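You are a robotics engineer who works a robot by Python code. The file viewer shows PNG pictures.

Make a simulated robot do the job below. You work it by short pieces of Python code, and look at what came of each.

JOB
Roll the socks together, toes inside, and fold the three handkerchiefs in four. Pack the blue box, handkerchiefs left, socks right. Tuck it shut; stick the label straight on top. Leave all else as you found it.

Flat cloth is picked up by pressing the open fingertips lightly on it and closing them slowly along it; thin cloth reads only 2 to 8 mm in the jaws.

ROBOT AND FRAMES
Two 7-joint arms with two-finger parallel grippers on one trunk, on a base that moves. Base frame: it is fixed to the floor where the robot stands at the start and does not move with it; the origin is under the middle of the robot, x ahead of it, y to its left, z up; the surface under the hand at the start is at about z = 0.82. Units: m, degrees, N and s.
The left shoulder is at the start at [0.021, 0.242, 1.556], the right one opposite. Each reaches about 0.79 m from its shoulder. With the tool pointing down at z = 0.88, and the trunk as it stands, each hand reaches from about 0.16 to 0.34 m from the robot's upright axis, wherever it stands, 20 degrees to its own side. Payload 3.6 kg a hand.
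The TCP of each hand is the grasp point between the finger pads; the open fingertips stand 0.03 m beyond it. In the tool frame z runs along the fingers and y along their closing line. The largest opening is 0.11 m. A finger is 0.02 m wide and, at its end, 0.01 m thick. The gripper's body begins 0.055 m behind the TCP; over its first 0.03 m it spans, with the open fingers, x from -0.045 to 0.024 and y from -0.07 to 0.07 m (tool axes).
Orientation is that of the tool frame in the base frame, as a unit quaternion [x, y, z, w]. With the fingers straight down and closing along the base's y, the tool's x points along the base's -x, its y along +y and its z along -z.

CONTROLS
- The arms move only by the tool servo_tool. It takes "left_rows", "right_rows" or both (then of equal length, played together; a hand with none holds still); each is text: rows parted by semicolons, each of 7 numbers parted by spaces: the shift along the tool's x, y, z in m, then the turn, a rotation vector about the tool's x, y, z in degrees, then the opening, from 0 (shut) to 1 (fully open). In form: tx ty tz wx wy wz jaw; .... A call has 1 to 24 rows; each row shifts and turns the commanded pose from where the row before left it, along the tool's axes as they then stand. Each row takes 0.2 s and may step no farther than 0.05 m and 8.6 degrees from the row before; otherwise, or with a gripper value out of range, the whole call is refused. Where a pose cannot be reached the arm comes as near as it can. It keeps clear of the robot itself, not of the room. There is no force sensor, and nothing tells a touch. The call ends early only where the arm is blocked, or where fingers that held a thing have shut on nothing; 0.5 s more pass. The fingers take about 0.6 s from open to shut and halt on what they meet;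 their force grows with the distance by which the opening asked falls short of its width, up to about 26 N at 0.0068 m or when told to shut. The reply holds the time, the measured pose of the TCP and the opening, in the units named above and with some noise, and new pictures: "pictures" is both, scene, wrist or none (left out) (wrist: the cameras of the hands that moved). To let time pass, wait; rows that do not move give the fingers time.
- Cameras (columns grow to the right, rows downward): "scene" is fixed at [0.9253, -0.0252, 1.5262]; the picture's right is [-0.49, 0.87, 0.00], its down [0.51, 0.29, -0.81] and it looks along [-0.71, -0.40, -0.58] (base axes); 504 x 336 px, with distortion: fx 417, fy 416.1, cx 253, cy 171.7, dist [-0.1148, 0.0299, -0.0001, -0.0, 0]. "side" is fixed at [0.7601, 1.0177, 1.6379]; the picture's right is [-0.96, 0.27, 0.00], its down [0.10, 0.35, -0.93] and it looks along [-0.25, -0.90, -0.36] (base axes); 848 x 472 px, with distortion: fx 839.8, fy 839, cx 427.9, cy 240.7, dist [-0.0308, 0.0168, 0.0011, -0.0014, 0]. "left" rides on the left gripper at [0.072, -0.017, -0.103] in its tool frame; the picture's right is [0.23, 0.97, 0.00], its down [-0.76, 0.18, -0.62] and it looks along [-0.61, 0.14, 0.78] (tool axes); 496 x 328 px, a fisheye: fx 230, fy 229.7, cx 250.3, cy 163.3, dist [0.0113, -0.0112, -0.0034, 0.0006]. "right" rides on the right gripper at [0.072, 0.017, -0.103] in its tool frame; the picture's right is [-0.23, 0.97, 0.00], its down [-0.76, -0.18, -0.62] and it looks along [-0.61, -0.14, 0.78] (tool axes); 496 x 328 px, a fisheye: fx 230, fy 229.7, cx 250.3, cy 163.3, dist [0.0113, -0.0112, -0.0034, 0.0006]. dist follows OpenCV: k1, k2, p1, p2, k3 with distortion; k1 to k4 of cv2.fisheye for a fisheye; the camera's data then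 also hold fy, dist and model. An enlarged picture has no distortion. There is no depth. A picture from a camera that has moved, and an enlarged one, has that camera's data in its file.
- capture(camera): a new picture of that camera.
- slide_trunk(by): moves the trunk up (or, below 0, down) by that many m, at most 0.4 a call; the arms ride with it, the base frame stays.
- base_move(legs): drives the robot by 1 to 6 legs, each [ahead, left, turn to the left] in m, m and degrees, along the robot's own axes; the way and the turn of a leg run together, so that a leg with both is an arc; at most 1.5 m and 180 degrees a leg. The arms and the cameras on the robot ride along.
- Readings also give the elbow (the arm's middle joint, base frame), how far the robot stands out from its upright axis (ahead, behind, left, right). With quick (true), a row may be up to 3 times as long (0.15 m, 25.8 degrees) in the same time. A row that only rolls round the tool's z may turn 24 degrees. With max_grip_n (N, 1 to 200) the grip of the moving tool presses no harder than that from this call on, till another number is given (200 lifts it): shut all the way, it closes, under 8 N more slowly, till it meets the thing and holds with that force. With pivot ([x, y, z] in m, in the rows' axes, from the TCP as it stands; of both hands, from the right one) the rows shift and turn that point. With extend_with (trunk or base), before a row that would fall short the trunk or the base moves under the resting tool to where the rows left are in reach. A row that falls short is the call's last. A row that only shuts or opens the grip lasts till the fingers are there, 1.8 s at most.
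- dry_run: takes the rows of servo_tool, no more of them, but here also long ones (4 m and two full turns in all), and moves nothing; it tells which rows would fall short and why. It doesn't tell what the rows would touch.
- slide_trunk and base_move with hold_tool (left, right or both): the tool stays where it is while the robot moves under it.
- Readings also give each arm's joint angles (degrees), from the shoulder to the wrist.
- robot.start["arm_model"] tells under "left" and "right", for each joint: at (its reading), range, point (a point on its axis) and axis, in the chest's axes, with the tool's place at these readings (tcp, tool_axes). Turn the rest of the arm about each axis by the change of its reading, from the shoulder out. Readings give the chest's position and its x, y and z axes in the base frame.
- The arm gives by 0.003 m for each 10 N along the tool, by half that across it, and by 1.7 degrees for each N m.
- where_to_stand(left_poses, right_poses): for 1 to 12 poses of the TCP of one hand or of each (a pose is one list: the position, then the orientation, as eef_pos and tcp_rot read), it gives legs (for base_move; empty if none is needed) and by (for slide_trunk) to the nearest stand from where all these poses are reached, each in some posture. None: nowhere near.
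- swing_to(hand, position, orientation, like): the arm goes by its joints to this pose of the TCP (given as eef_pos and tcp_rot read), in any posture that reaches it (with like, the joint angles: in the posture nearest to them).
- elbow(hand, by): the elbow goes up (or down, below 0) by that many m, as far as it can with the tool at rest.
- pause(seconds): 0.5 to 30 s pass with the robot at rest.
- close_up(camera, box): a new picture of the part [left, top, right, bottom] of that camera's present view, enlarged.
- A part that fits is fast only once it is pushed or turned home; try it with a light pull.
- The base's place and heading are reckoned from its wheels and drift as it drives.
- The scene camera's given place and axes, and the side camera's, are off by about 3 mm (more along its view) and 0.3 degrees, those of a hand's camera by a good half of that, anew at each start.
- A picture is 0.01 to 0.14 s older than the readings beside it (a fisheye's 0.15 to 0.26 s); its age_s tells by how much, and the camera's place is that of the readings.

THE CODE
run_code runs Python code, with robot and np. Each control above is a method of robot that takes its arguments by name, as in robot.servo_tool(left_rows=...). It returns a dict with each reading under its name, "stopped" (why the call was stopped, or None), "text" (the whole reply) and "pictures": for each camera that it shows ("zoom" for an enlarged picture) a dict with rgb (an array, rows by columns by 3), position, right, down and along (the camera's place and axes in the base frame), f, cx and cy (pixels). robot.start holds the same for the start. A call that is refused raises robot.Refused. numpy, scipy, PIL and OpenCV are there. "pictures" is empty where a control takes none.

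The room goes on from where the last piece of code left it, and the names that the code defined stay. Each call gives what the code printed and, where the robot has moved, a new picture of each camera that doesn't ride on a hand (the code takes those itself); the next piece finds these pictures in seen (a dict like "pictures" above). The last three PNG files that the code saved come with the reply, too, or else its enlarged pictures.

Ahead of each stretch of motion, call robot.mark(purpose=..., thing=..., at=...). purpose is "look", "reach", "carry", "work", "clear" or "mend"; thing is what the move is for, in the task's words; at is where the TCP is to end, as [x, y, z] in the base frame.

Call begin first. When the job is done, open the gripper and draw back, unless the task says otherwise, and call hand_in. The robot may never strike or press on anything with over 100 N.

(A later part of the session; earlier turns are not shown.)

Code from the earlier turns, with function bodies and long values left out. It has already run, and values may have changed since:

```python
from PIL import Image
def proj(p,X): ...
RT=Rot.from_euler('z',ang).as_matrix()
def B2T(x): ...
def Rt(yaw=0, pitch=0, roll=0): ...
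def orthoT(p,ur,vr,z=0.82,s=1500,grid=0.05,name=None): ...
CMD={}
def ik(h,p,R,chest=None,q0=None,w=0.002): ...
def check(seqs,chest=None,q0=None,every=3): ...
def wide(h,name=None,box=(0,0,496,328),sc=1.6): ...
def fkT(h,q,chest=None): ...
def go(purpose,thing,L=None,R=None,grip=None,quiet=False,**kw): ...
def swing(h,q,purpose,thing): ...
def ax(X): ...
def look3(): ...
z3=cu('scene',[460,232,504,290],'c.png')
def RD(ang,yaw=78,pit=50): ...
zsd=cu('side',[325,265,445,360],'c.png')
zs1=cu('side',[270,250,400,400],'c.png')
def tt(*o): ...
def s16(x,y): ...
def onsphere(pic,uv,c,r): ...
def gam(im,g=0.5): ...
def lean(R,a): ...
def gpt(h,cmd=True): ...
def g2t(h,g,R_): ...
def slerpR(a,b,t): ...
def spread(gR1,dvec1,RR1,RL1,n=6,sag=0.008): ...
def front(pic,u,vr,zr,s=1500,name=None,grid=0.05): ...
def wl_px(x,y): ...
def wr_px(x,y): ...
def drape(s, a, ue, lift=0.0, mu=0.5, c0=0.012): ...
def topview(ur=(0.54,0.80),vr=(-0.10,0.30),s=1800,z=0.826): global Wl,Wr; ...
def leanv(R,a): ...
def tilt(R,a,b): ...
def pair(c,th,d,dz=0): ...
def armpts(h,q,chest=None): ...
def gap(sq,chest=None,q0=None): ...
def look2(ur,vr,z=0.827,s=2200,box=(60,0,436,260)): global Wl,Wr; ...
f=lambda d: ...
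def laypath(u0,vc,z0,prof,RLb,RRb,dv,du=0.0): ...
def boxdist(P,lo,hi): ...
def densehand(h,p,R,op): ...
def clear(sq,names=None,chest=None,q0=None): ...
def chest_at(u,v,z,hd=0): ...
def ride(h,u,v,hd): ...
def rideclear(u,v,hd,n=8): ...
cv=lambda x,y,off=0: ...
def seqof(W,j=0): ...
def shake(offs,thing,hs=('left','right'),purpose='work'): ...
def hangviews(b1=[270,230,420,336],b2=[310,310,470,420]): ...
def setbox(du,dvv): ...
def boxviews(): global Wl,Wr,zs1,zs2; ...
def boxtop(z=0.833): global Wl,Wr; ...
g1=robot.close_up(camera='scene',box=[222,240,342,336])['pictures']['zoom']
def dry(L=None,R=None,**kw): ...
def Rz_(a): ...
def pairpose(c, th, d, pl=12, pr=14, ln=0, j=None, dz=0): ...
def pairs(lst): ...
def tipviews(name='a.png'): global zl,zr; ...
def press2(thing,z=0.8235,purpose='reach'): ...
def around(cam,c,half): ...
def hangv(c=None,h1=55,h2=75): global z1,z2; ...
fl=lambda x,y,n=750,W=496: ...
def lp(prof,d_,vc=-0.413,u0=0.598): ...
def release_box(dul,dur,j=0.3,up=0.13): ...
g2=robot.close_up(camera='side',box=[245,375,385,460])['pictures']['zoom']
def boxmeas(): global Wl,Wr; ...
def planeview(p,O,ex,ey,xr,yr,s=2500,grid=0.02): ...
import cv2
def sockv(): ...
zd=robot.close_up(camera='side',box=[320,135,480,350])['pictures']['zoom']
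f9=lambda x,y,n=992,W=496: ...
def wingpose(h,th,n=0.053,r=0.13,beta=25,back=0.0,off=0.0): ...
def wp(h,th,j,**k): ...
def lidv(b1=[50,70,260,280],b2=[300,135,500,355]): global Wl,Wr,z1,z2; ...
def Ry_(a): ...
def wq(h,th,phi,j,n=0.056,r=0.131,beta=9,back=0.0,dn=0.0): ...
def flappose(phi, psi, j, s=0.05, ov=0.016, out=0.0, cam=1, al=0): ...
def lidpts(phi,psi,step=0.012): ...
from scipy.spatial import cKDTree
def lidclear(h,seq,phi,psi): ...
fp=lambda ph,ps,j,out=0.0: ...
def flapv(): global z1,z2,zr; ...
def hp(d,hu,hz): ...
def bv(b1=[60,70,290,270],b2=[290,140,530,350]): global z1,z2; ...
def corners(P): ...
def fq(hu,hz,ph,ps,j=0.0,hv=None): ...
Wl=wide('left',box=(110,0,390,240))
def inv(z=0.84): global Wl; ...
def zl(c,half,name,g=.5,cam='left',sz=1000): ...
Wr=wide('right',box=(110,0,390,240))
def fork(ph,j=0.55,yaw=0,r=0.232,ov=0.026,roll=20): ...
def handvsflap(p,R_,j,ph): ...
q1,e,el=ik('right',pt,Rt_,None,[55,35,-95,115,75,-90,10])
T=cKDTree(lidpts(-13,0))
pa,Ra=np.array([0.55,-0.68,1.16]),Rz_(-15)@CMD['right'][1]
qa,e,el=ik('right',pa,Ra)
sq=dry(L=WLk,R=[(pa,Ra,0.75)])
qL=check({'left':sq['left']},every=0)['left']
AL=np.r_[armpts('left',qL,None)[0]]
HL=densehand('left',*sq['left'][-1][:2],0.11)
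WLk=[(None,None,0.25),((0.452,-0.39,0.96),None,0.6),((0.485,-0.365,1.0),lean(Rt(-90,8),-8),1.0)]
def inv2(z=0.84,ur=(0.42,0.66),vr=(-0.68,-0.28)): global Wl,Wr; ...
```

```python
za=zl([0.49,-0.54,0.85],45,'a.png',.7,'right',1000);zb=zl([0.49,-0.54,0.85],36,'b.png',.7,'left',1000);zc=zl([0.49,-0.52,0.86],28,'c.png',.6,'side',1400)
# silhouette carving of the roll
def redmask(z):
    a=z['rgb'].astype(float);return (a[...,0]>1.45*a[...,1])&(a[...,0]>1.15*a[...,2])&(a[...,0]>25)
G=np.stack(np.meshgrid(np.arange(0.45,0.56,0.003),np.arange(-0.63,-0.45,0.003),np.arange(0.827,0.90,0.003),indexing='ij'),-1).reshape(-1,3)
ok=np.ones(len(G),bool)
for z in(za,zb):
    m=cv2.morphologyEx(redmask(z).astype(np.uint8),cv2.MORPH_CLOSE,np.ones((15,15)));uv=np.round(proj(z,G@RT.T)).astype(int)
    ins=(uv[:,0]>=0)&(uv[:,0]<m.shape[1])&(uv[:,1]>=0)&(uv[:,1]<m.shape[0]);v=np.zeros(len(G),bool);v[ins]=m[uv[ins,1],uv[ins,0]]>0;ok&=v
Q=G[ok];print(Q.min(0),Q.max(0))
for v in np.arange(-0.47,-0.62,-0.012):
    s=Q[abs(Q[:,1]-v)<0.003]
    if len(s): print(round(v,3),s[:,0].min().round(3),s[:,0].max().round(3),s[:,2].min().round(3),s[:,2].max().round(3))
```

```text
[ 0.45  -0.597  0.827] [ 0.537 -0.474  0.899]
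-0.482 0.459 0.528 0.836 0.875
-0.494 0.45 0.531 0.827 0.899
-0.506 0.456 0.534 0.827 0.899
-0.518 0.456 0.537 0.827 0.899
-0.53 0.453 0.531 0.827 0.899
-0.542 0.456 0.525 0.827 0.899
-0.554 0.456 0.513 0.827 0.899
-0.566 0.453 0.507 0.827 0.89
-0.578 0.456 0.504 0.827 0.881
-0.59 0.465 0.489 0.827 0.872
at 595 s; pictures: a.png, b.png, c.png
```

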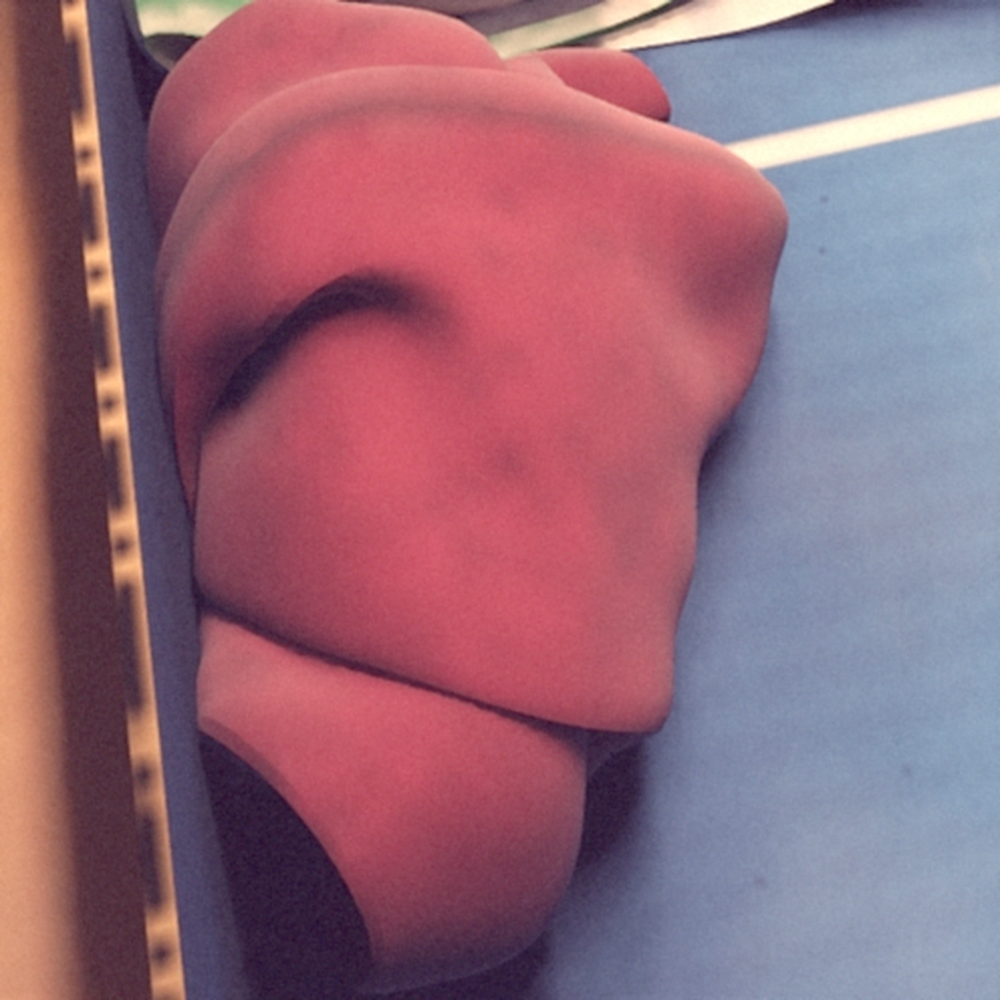

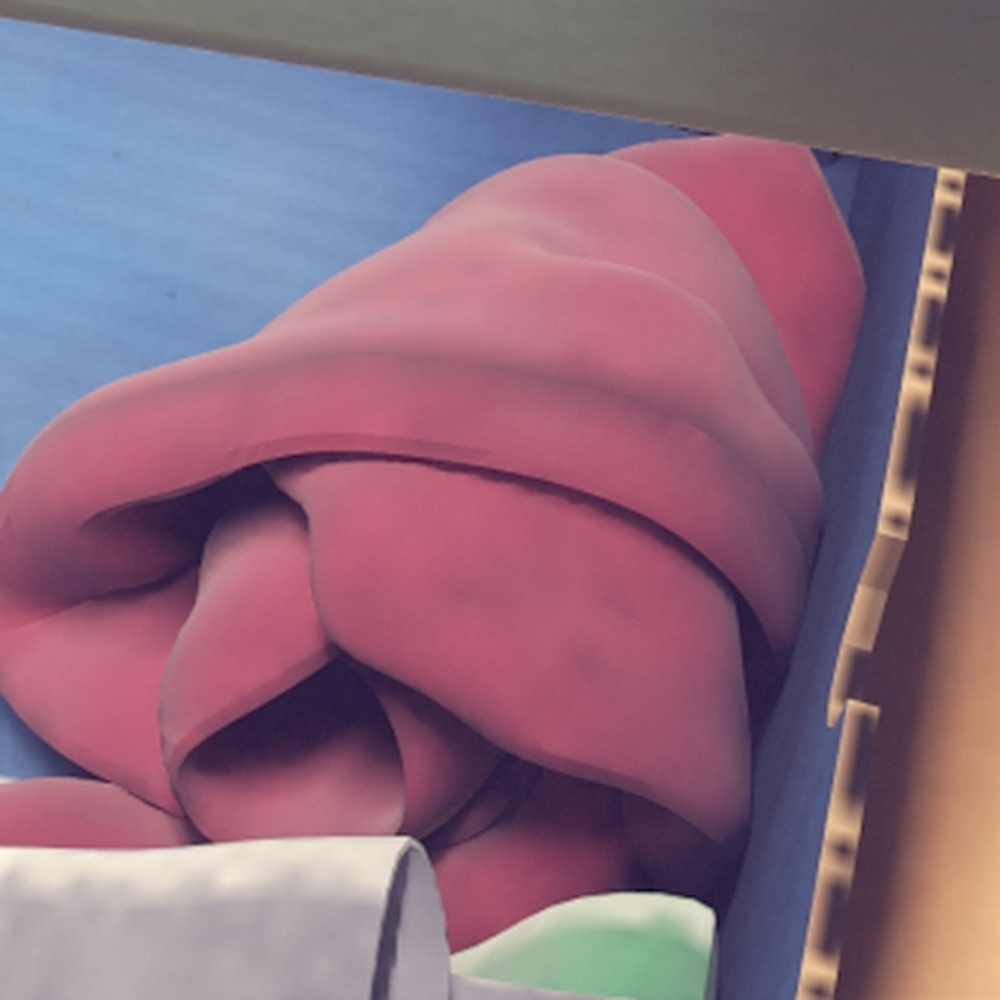

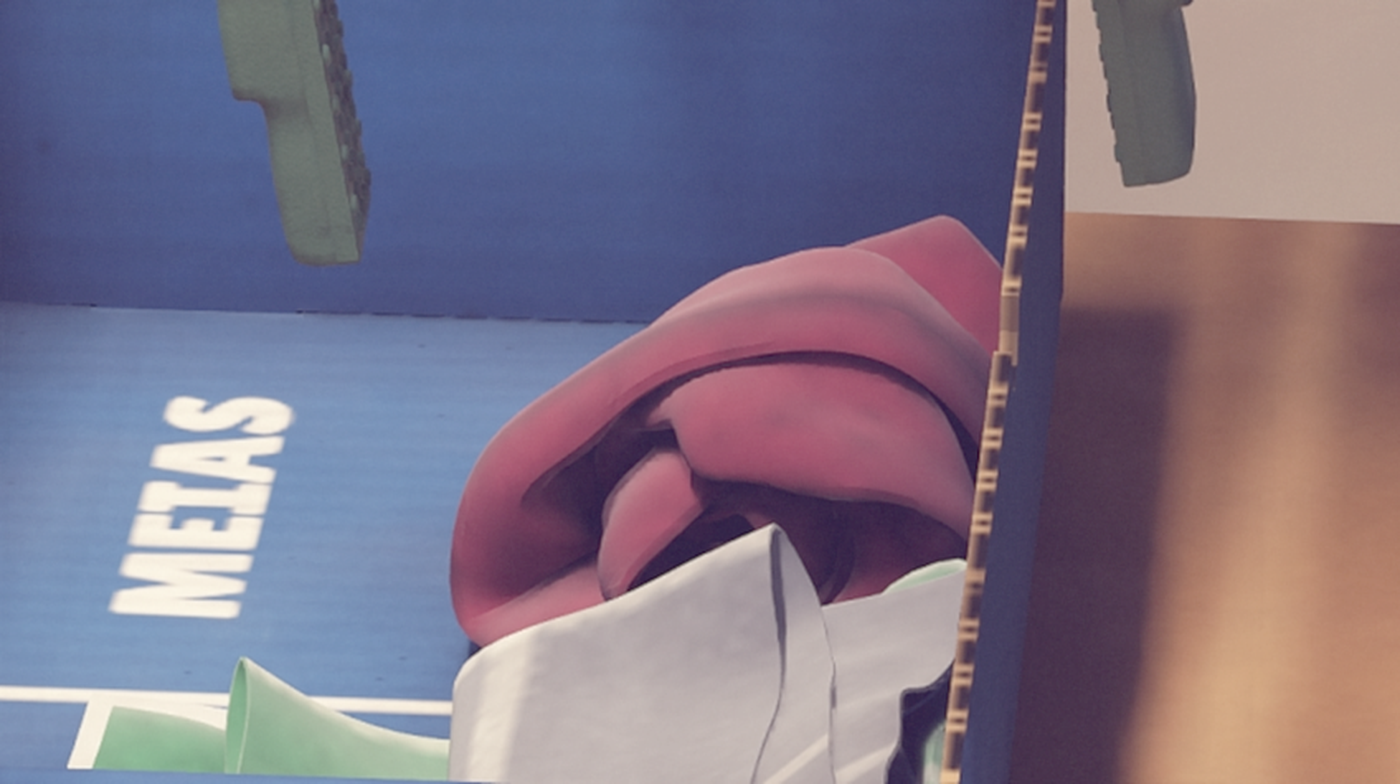

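```python
nm=[k for k,v in globals().items() if isinstance(v,dict) and 'rgb' in v]
ims=[]
for k in nm:
    z=globals()[k];m=redmask(z);print(k,z['rgb'].shape,np.round(B2T(z['position']),2),int(m.sum()),end=' | ')
th=[np.array(Image.fromarray(gam(globals()[k]['rgb'],.6)).resize((240,170))) for k in nm]
for t,k in zip(th,nm): cv2.putText(t,k,(3,16),cv2.FONT_HERSHEY_SIMPLEX,0.6,(0,255,255),2)
while len(th)%8: th.append(th[0]*0)
Image.fromarray(np.vstack([np.hstack(th[i:i+8]) for i in range(0,len(th),8)])).save('a.png')
import os;print([f for f in os.listdir('.') if f.endswith('png')])
```

```text
z1 (332, 504, 3) [0.88 0.29 1.53] 27348 | z2 (475, 848, 3) [0.37 1.22 1.64] 71093 | z3 (332, 504, 3) [0.88 0.29 1.53] 139729 | z (332, 504, 3) [0.88 0.29 1.53] 139729 | z4 (496, 496, 3) [ 0.35 -0.22  1.17] 135047 | z5 (496, 496, 3) [0.27 0.07 1.17] 70416 | z6 (496, 496, 3) [ 0.35 -0.22  1.17] 162846 | zb1 (475, 848, 3) [0.37 1.22 1.64] 56778 | zb2 (475, 848, 3) [0.37 1.22 1.64] 27368 | zb3 (332, 504, 3) [0.88 0.29 1.53] 1534 | zb4 (332, 504, 3) [0.88 0.29 1.53] 37561 | zb5 (332, 504, 3) [0.88 0.29 1.53] 33389 | zb6 (475, 848, 3) [0.37 1.22 1.64] 119373 | za (496, 496, 3) [ 0.47 -0.65  1.13] 140164 | zc (475, 848, 3) [0.37 1.22 1.64] 99614 | PL (328, 496, 3) [0.54 0.54 0.98] 37580 | PR (328, 496, 3) [0.5  0.26 0.99] 69302 | zs (475, 848, 3) [0.37 1.22 1.64] 26221 | PL0 (328, 496, 3) [0.64 0.54 1.21] 19644 | PR0 (328, 496, 3) [0.63 0.22 1.17] 47589 | w (496, 496, 3) [0.47 0.03 1.29] 139482 | wl (496, 496, 3) [0.58 0.48 1.17] 47707 | wr (496, 496, 3) [0.45 0.16 1.05] 149409 | W (496, 496, 3) [ 0.45 -0.6   1.12] 54598 | zr (496, 496, 3) [ 0.4  -0.77  1.1 ] 132848 | SC (336, 504, 3) [0.88 0.29 1.53] 43658 | SD (472, 848, 3) [0.37 1.22 1.64] 62006 | zsd (475, 848, 3) [0.37 1.22 1.64] 104634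 | z0 (496, 496, 3) [0.56 0.51 1.23] 52577 | Wl (496, 496, 3) [ 0.48 -0.28  1.09] 21953 | Wr (496, 496, 3) [ 0.47 -0.65  1.13] 75089 | zg (475, 848, 3) [0.37 1.22 1.64] 30985 | zg2 (475, 848, 3) [0.37 1.22 1.64] 34293 | zg3 (496, 496, 3) [0.57 0.23 1.23] 5146 | zg4 (496, 496, 3) [ 0.43 -0.22  1.12] 82432 | zc1 (496, 496, 3) [ 0.47 -0.13  0.96] 105192 | zs1 (332, 504, 3) [0.88 0.29 1.53] 42897 | zs2 (475, 848, 3) [0.37 1.22 1.64] 55693 | zl1 (496, 496, 3) [0.45 0.28 1.05] 11076 | za_ (475, 848, 3) [0.37 1.22 1.64] 5402 | zb_ (332, 504, 3) [0.88 0.29 1.53] 90802 | zq (475, 848, 3) [0.37 1.22 1.64] 52290 | zl1a (496, 496, 3) [0.45 0.28 1.05] 11076 | zl2 (496, 496, 3) [0.48 0.15 0.99] 15167 | sc (336, 504, 3) [0.88 0.29 1.53] 58143 | sd (472, 848, 3) [0.37 1.22 1.64] 82596 | sc_ (332, 504, 3) [0.88 0.29 1.53] 19329 | Wg (496, 496, 3) [ 0.59 -0.15  1.1 ] 59796 | sc2 (332, 504, 3) [0.88 0.29 1.53] 25375 | pl (328, 496, 3) [ 0.41 -0.35  1.12] 8842 | a2 (496, 496, 3) [0.68 0.34 0.96] 10097 | b2 (496, 496, 3) [0.52 0.18 1.07] 176243 | s1 (332, 504, 3) [0.88 0.29 1.53] 35140 | g1 (332, 504, 3) [0.88 0.29 1.53] 22382 | g2 (475, 848, 3) [0.37 1.22 1.64] 10413 | g3 (475, 848, 3) [0.37 1.22 1.64] 59076 | zsL (332, 504, 3) [0.88 0.29 1.53] 32455 | zd (475, 848, 3) [0.37 1.22 1.64] 73669 | Pl (328, 496, 3) [ 0.48 -0.08  1.13] 25616 | Pr (328, 496, 3) [ 0.46 -0.56  1.08] 19845 | zb (496, 496, 3) [ 0.48 -0.28  1.09] 120709 | ['left0.png', 'a.png', 'c.png', 'right0.png', 'b.png']
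at 595 s; pictures: a.png
```

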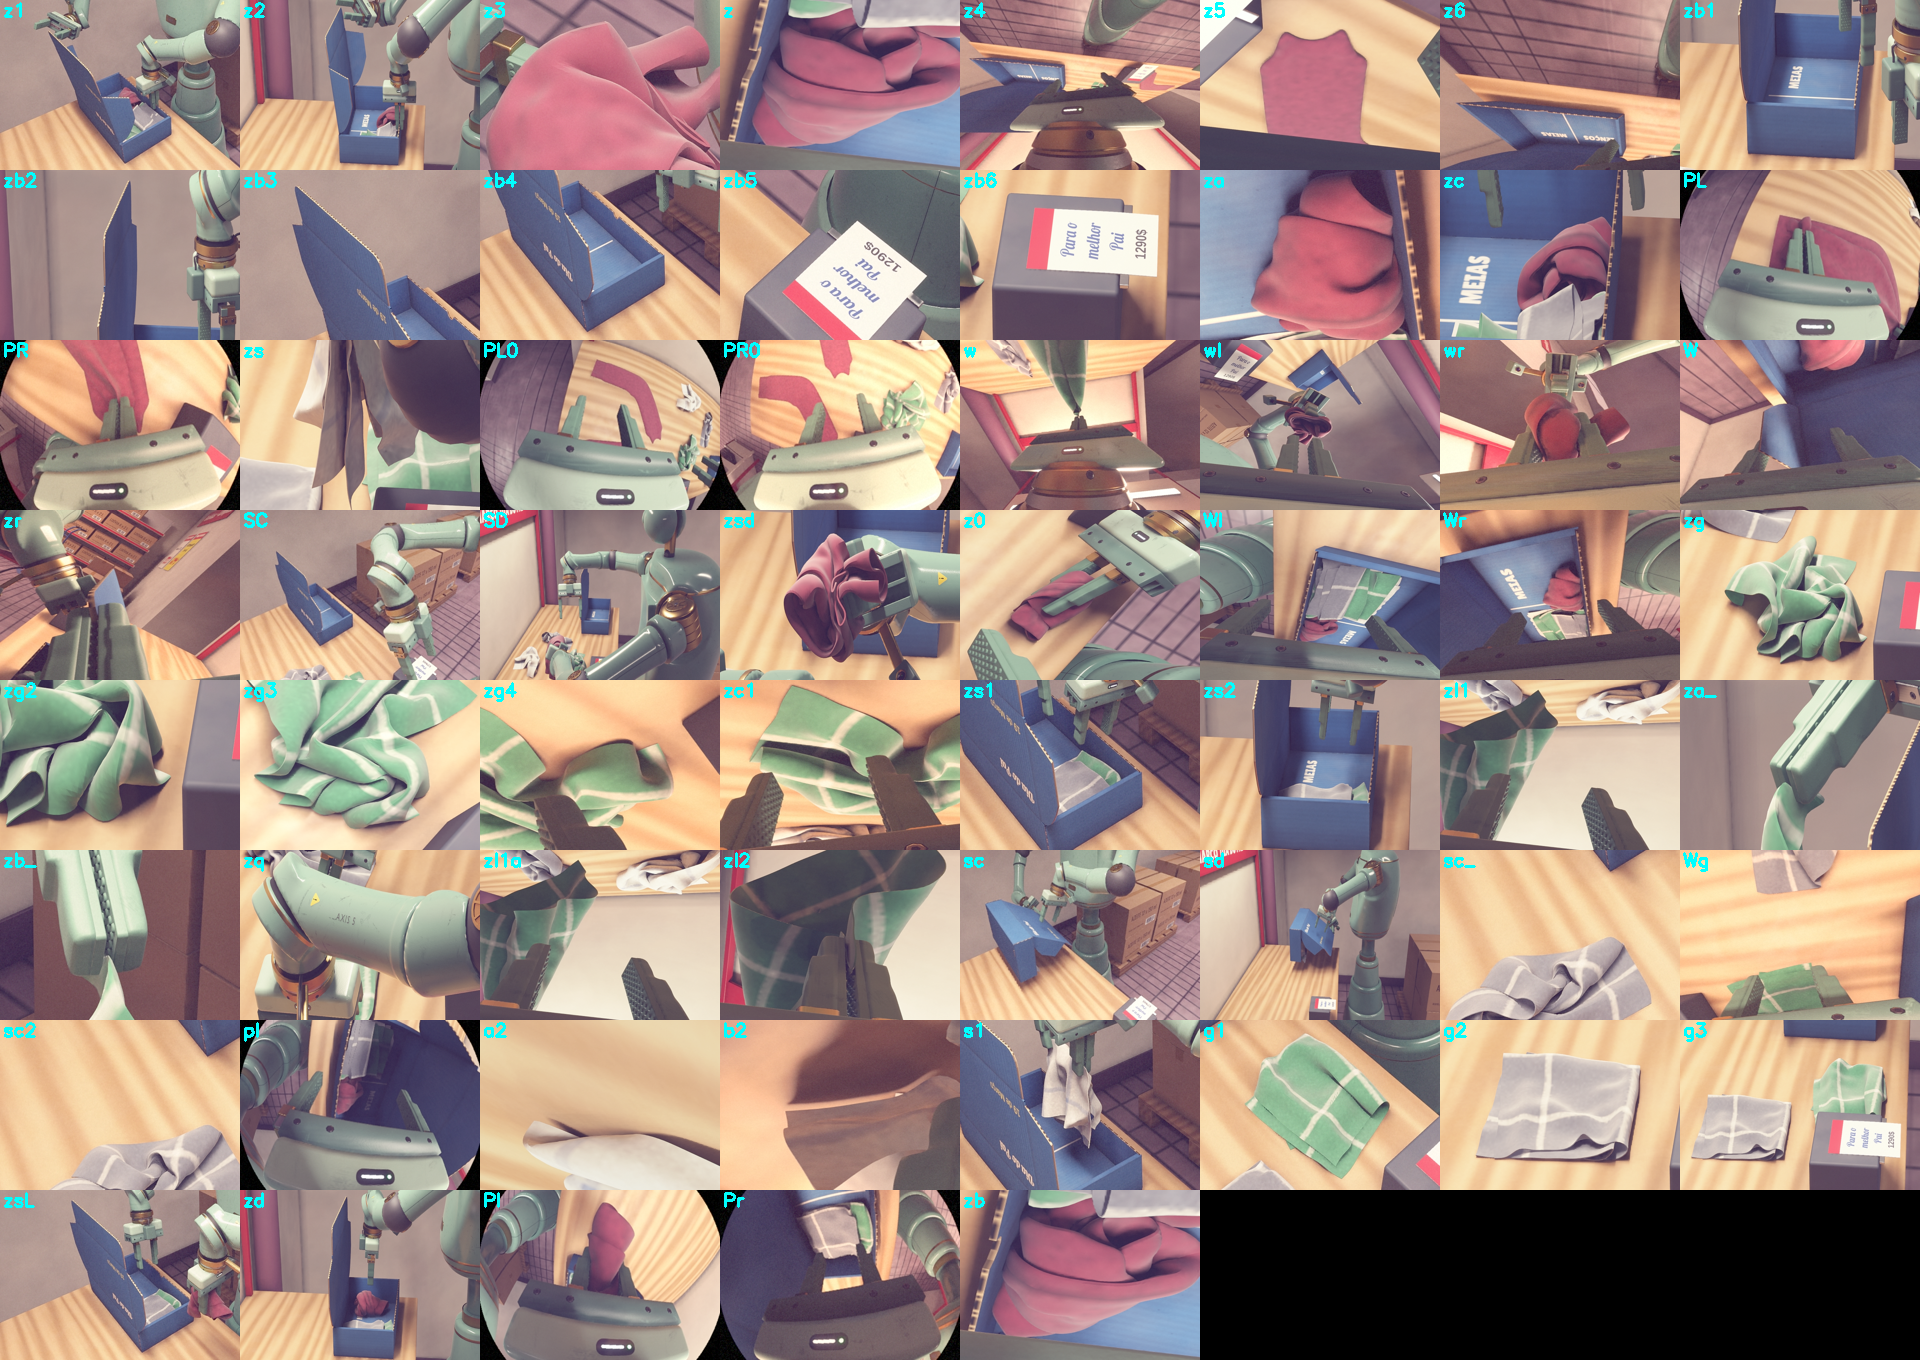

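```python
A=np.array(Image.fromarray(gam(zd['rgb'],.6)[230:440,290:560]).resize((900,700),Image.LANCZOS))
B=np.array(Image.fromarray(gam(zs1['rgb'],.7)).resize((1060,700),Image.LANCZOS))
Image.fromarray(np.hstack([A,B])).save('a.png')
Image.fromarray(np.hstack([np.array(Image.fromarray(gam(k['rgb'],.7)).resize((900,560),Image.LANCZOS)) for k in(zsd,z3)])).save('b.png')
Image.fromarray(np.hstack([np.array(Image.fromarray(gam(k['rgb'],.7)).resize((900,560),Image.LANCZOS)) for k in(g1,g2)])).save('c.png')
```

```text
at 595 s; pictures: a.png, b.png, c.png
```

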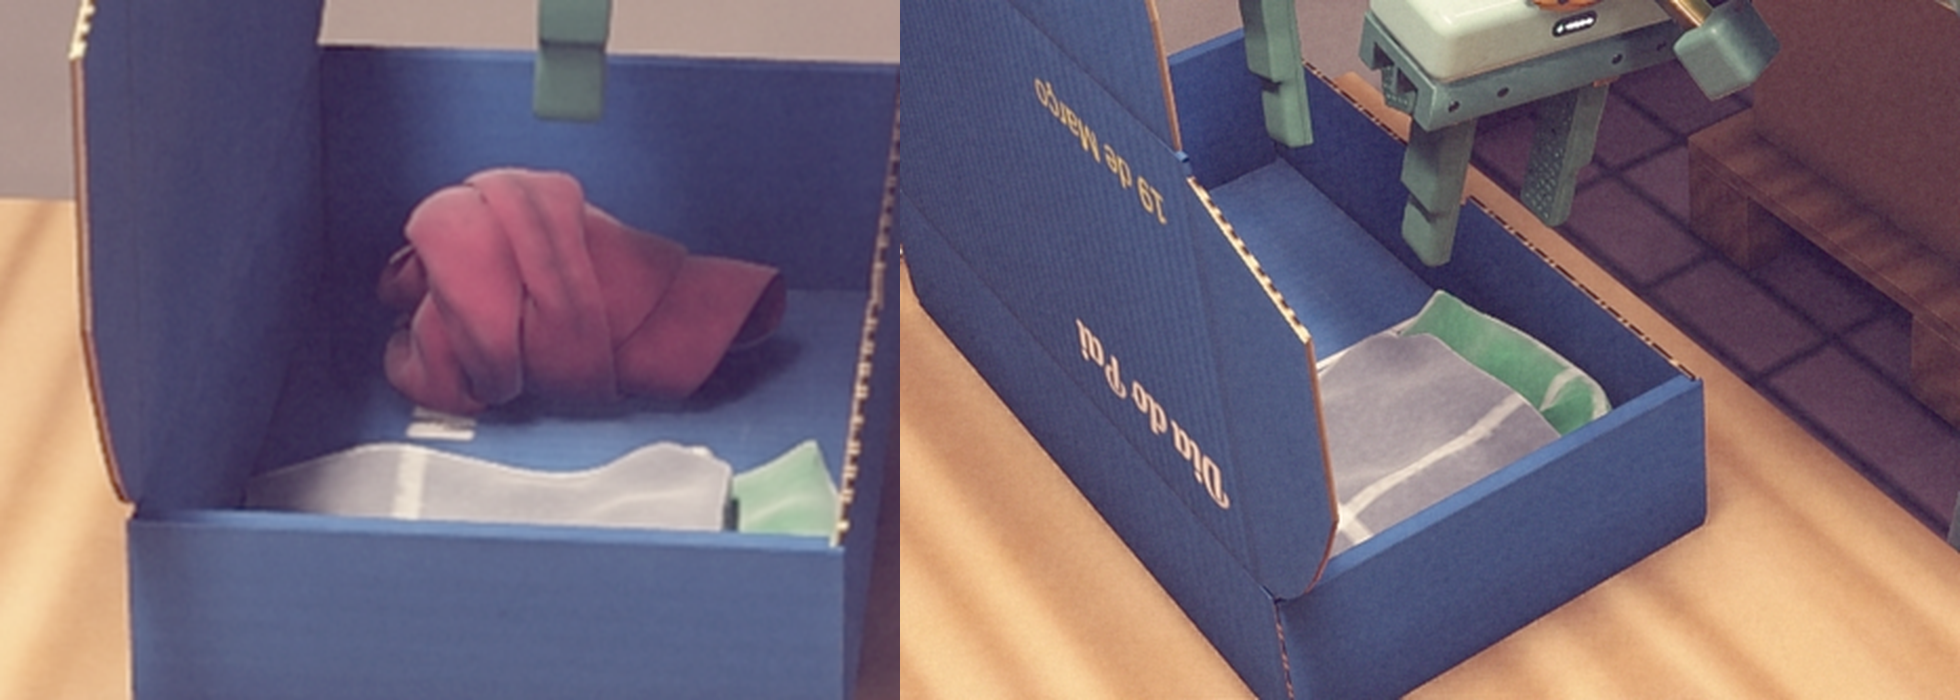

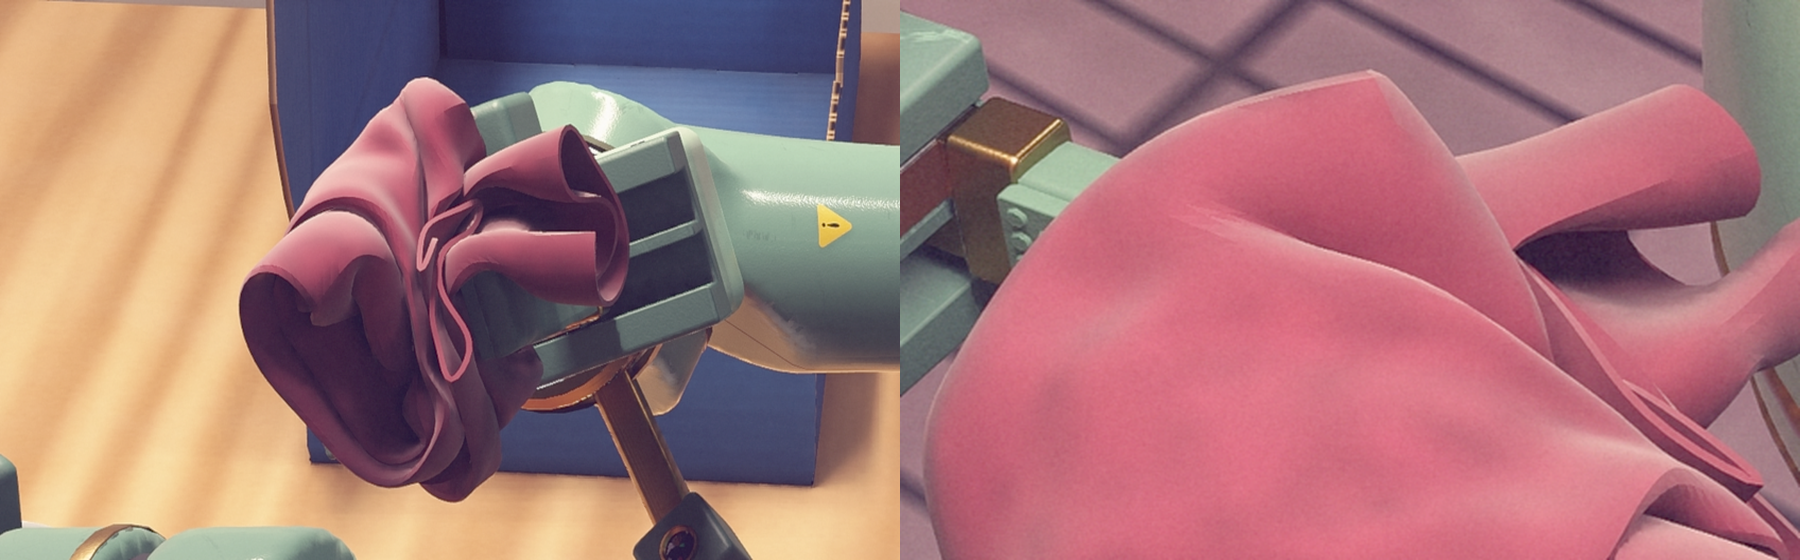

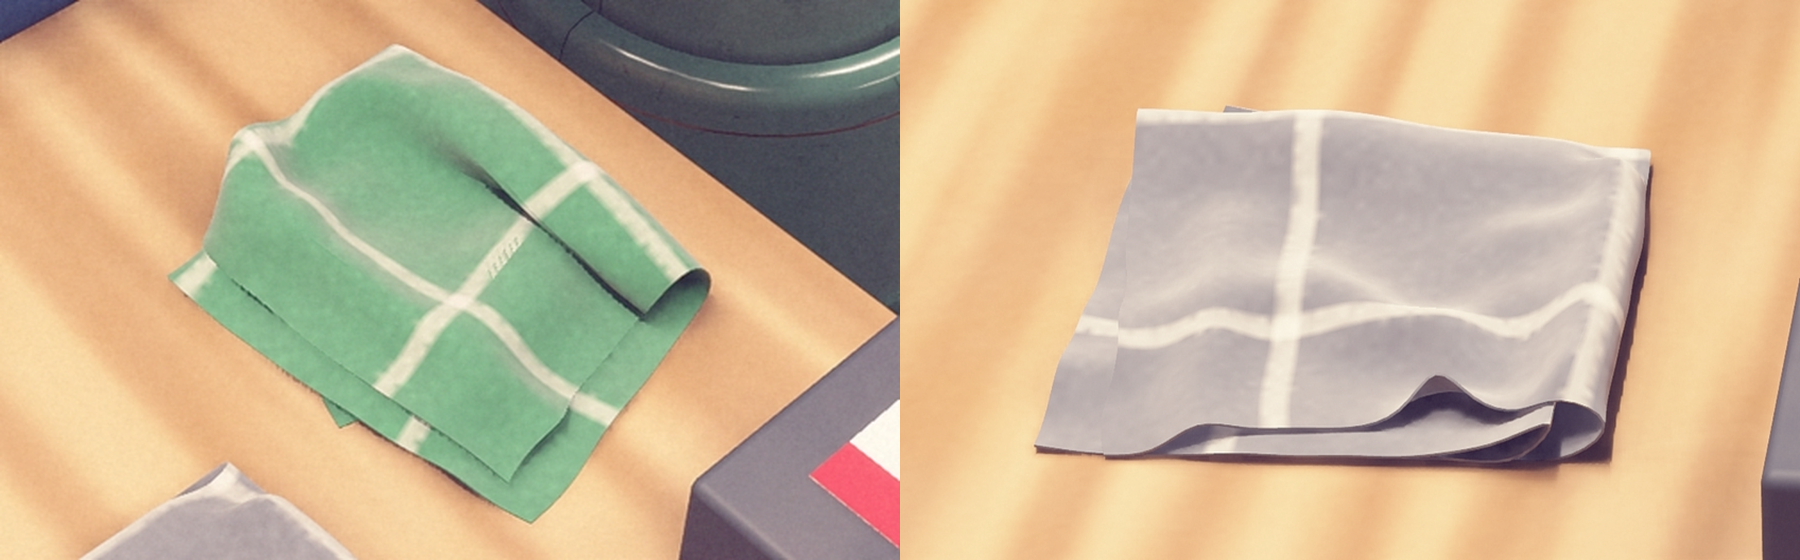

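```python
RS=lean(Rt(90-1.2,0),-6)
def tcp_tip(tip,R_): return np.array(tip,float)-0.03*R_[:,2]
W_=[(tcp_tip((0.506,-0.535,0.935),RS),RS,0.7),(tcp_tip((0.5025,-0.53,0.885),RS),RS,0.7)]
go('mend','socks',R=W_,vmax=0.03)
za=zl([0.49,-0.53,0.87],75,'a.png',.7,'right',1000);zc=zl([0.49,-0.52,0.88],32,'c.png',.6,'side',1400)
```

```text
t 596.3 stopped None base [ 0.1365 -0.4991] 0.4 chest z 1.3972
  left [ 0.4853 -0.3645  1.0002] [-133.    11.1  -43.6] open 0.11 err mm [0.3 0.5 0.2] 0.4 q [66.2, 37.4, -97.8, 104.8, 97.4, -81.1, 2.6] elb [ 0.4  -0.09  1.28]
  right [ 0.5055 -0.5298  0.9153] [179.8   5.9  91.3] open 0.0777 err mm [-0.2  0.2  0.5] 0.3 q [54.3, 12.8, -93.1, 77.0, 87.6, -88.3, 6.8] elb [ 0.41 -0.78  1.21]
at 596 s; pictures: scene, side, a.png, c.png
```

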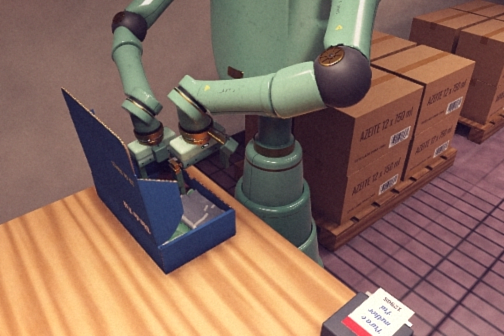

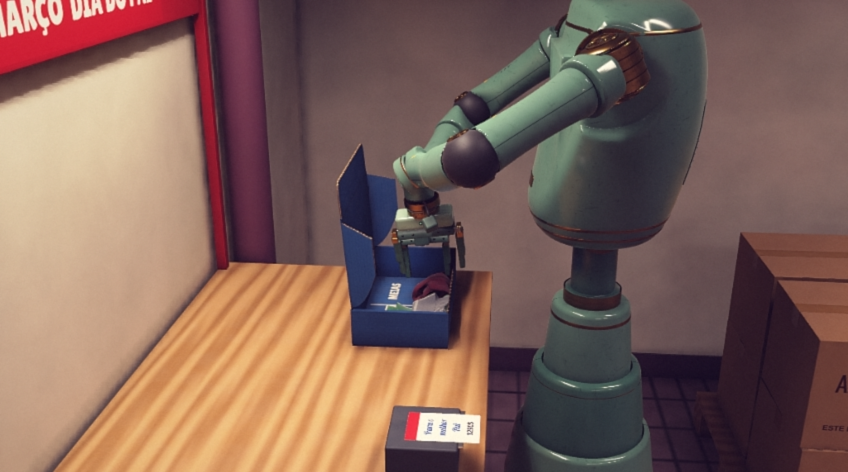

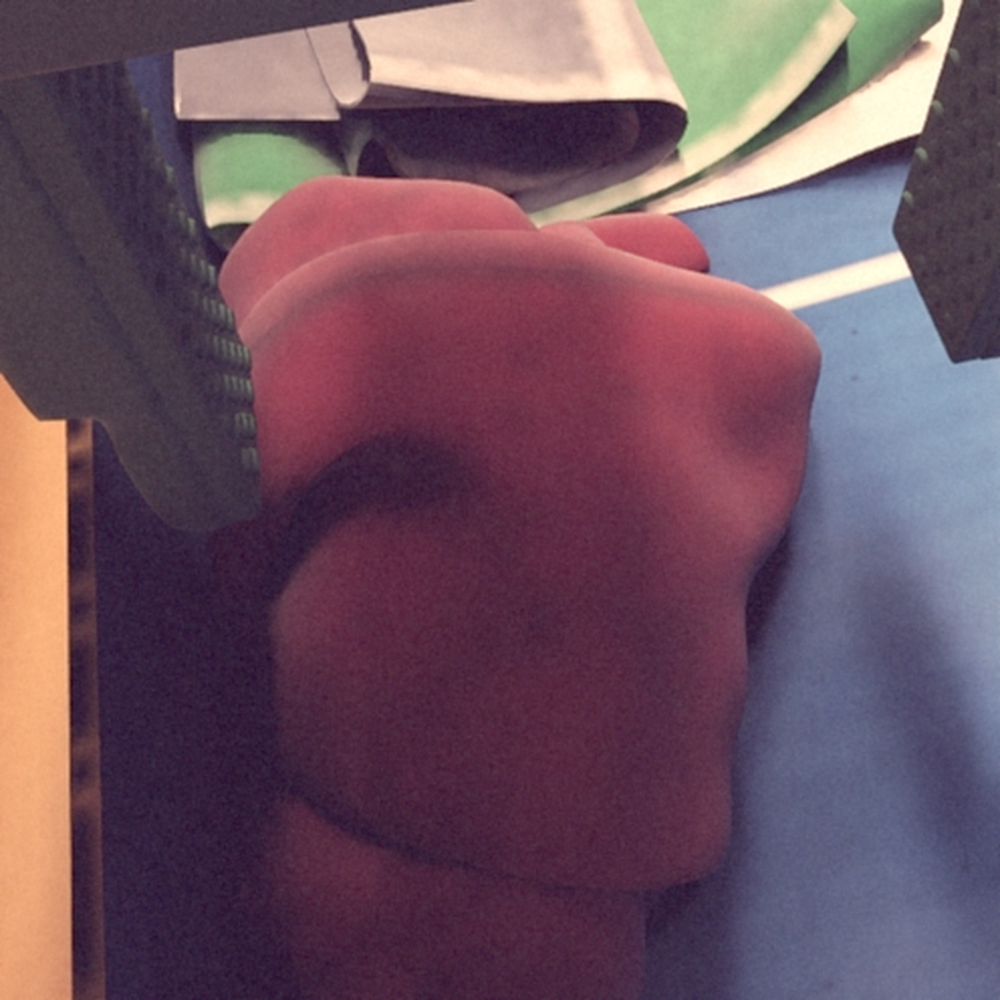

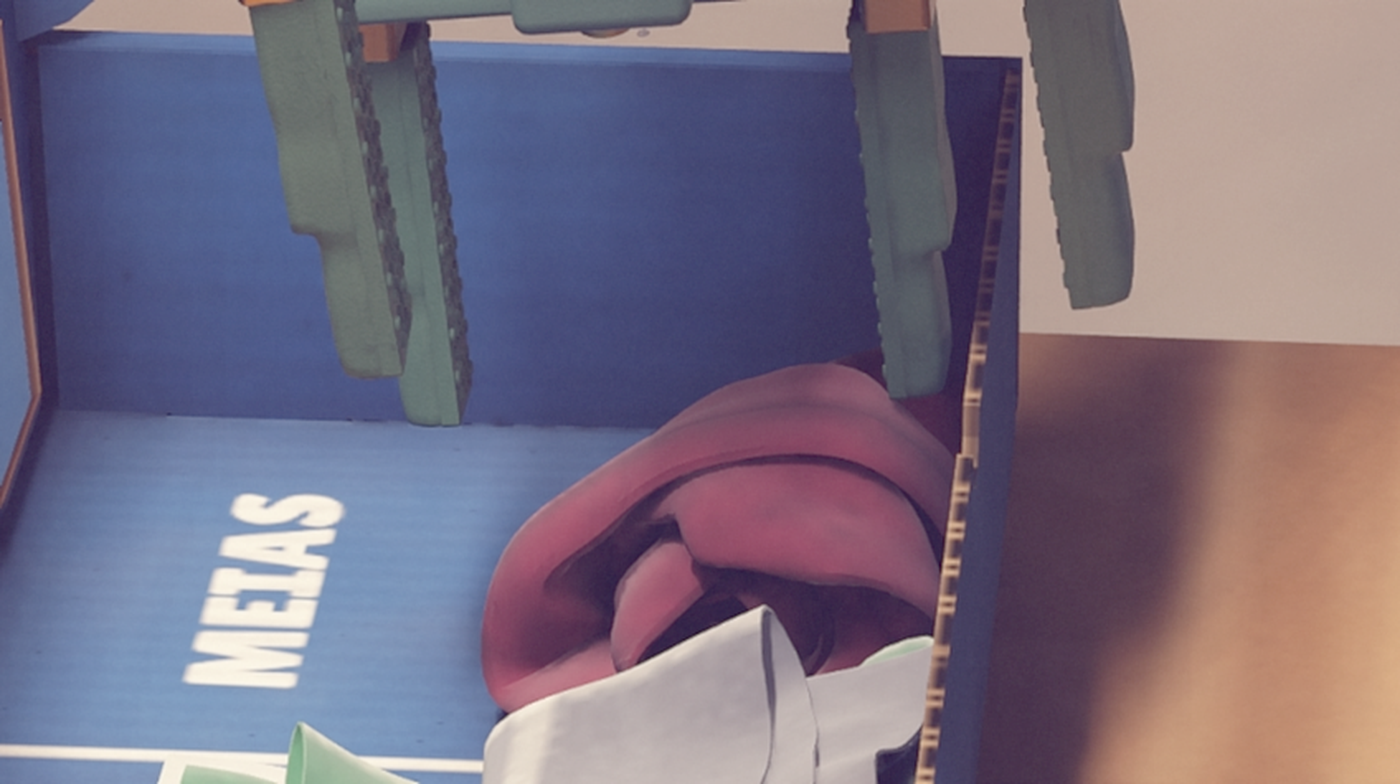

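```python
go('mend','socks',R=[(tcp_tip((0.500,-0.528,0.866),RS),RS,0.7),(tcp_tip((0.501,-0.527,0.846),RS),RS,0.7)],vmax=0.015,quiet=True)
go('mend','socks',R=[(tcp_tip((0.510,-0.527,0.844),RS),RS,0.36)],n=5,ease=False,grip=5)
za=zl([0.51,-0.53,0.86],85,'a.png',.6,'right',1000);zc=zl([0.49,-0.52,0.88],32,'c.png',.6,'side',1400)
```

```text
t 599.2 stopped None base [ 0.1364 -0.4991] 0.4 chest z 1.3972
  left [ 0.4853 -0.3643  1.0002] [-133.    11.1  -43.6] open 0.11 err mm [0.3 0.7 0.2] 0.4 q [66.2, 37.4, -97.8, 104.7, 97.4, -81.1, 2.6] elb [ 0.4  -0.09  1.28]
  right [ 0.5128 -0.526   0.8744] [178.2   5.9  89.8] open 0.0576 err mm [-0.3  1.   0.6] 0.5 q [50.5, 8.3, -92.5, 65.0, 84.2, -82.4, -1.6] elb [ 0.4  -0.75  1.19]
at 601 s; pictures: scene, side, a.png, c.png
```

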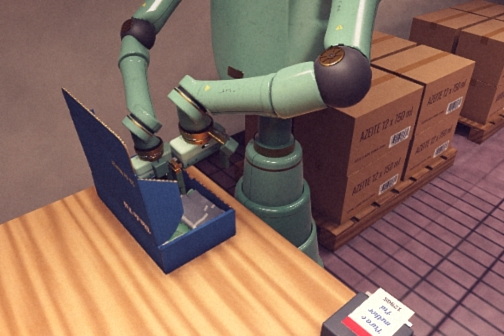

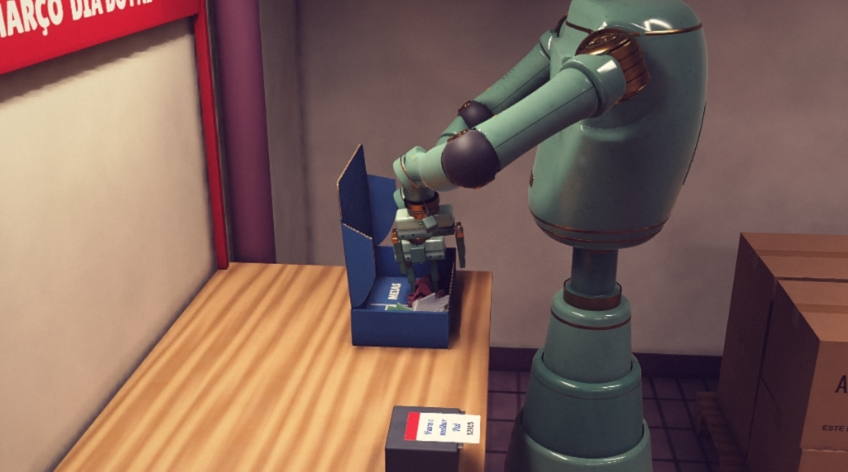

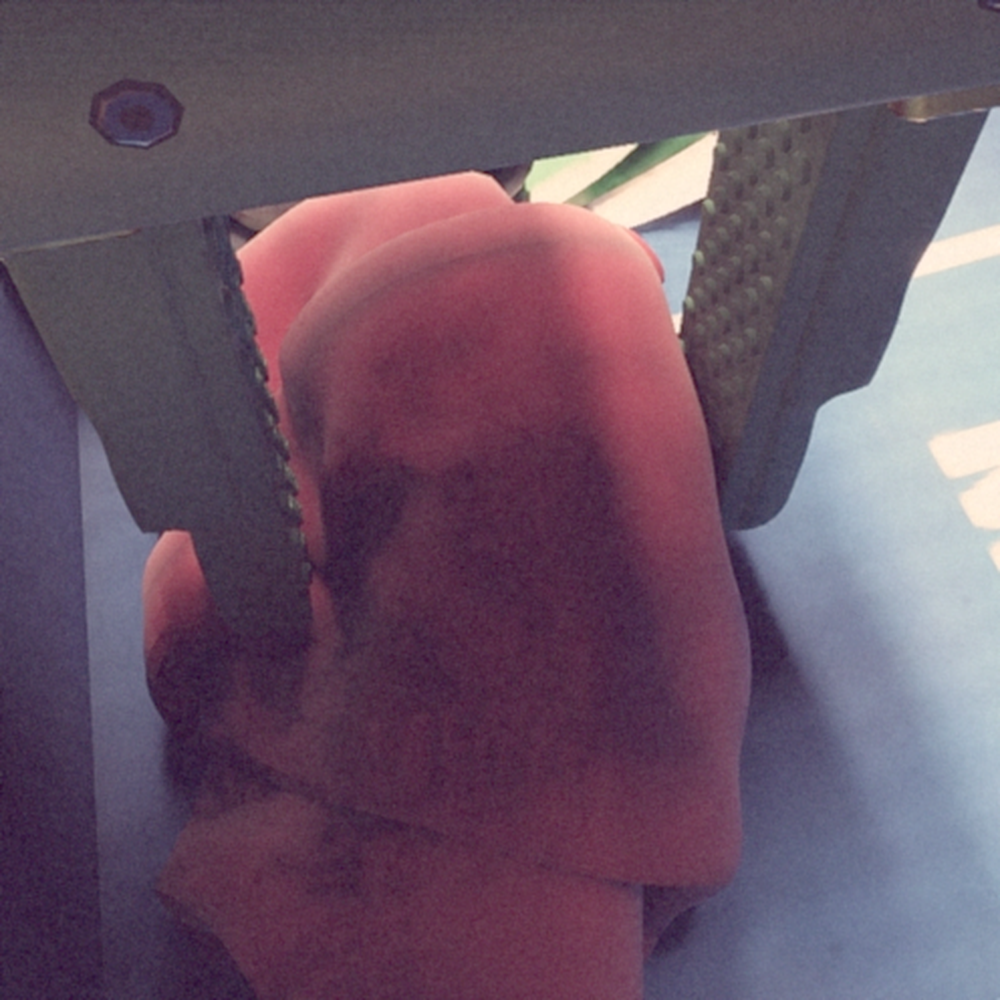

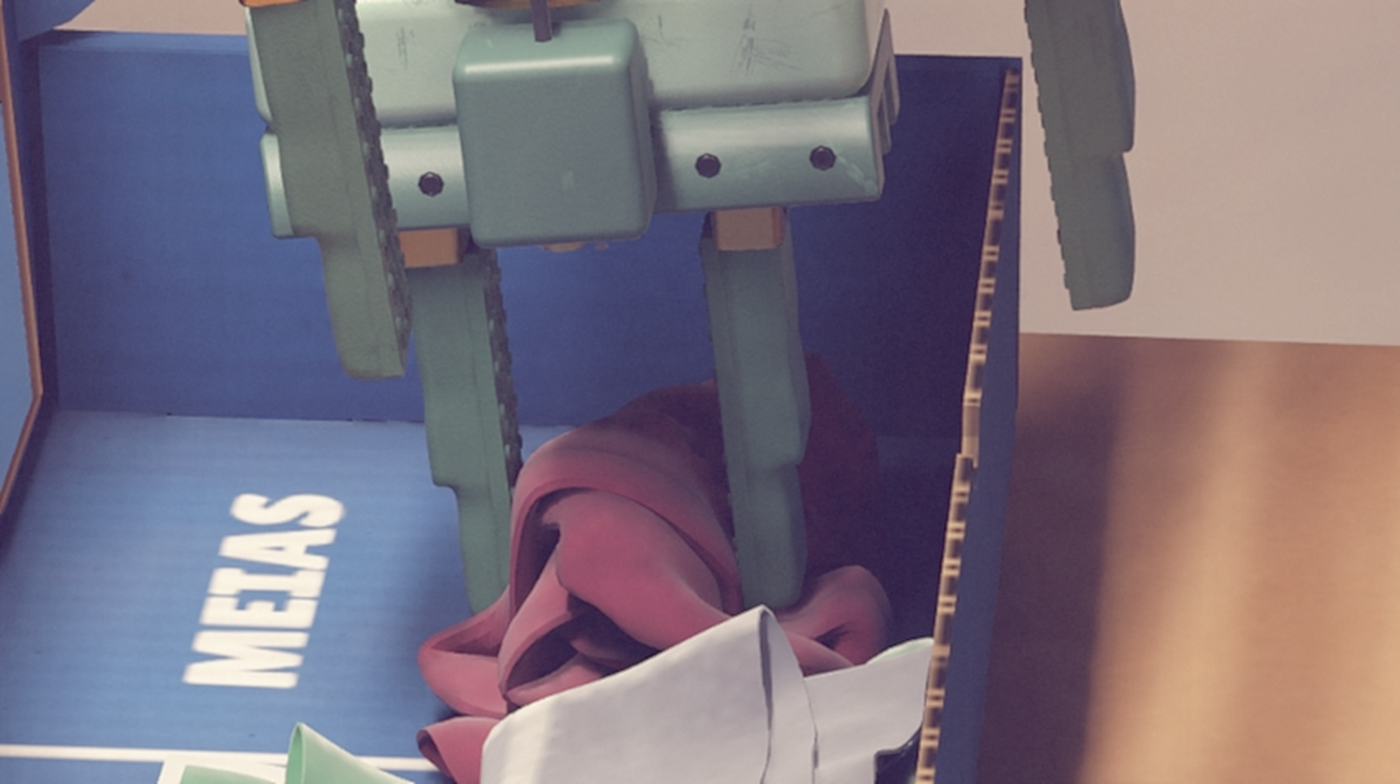

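```python
RS2=lean(Rt(90-1.2,0),-2)
go('mend','socks',R=[(tcp_tip((0.527,-0.543,0.849),RS),RS,0.33),(tcp_tip((0.548,-0.563,0.847),RS2),RS2,0.33)],vmax=0.012)
za=zl([0.54,-0.56,0.86],85,'a.png',.6,'right',900);zc=zl([0.52,-0.52,0.88],36,'c.png',.6,'side',1400);zb=zl([0.52,-0.50,0.85],50,'b.png',.6,'left',900)
```

```text
t 602.3 stopped None base [ 0.1365 -0.4991] 0.4 chest z 1.3972
  left [ 0.4853 -0.3643  1.0002] [-133.    11.1  -43.6] open 0.11 err mm [0.3 0.7 0.2] 0.4 q [66.2, 37.4, -97.8, 104.7, 97.4, -81.1, 2.6] elb [ 0.4  -0.09  1.28]
  right [ 0.5489 -0.5634  0.8778] [178.    2.1  89.4] open 0.0355 err mm [-0.1 -0.4  0.8] 0.3 q [51.8, 12.5, -91.0, 64.9, 81.6, -79.6, -6.4] elb [ 0.41 -0.77  1.2 ]
at 602 s; pictures: scene, side, a.png, c.png, b.png
```

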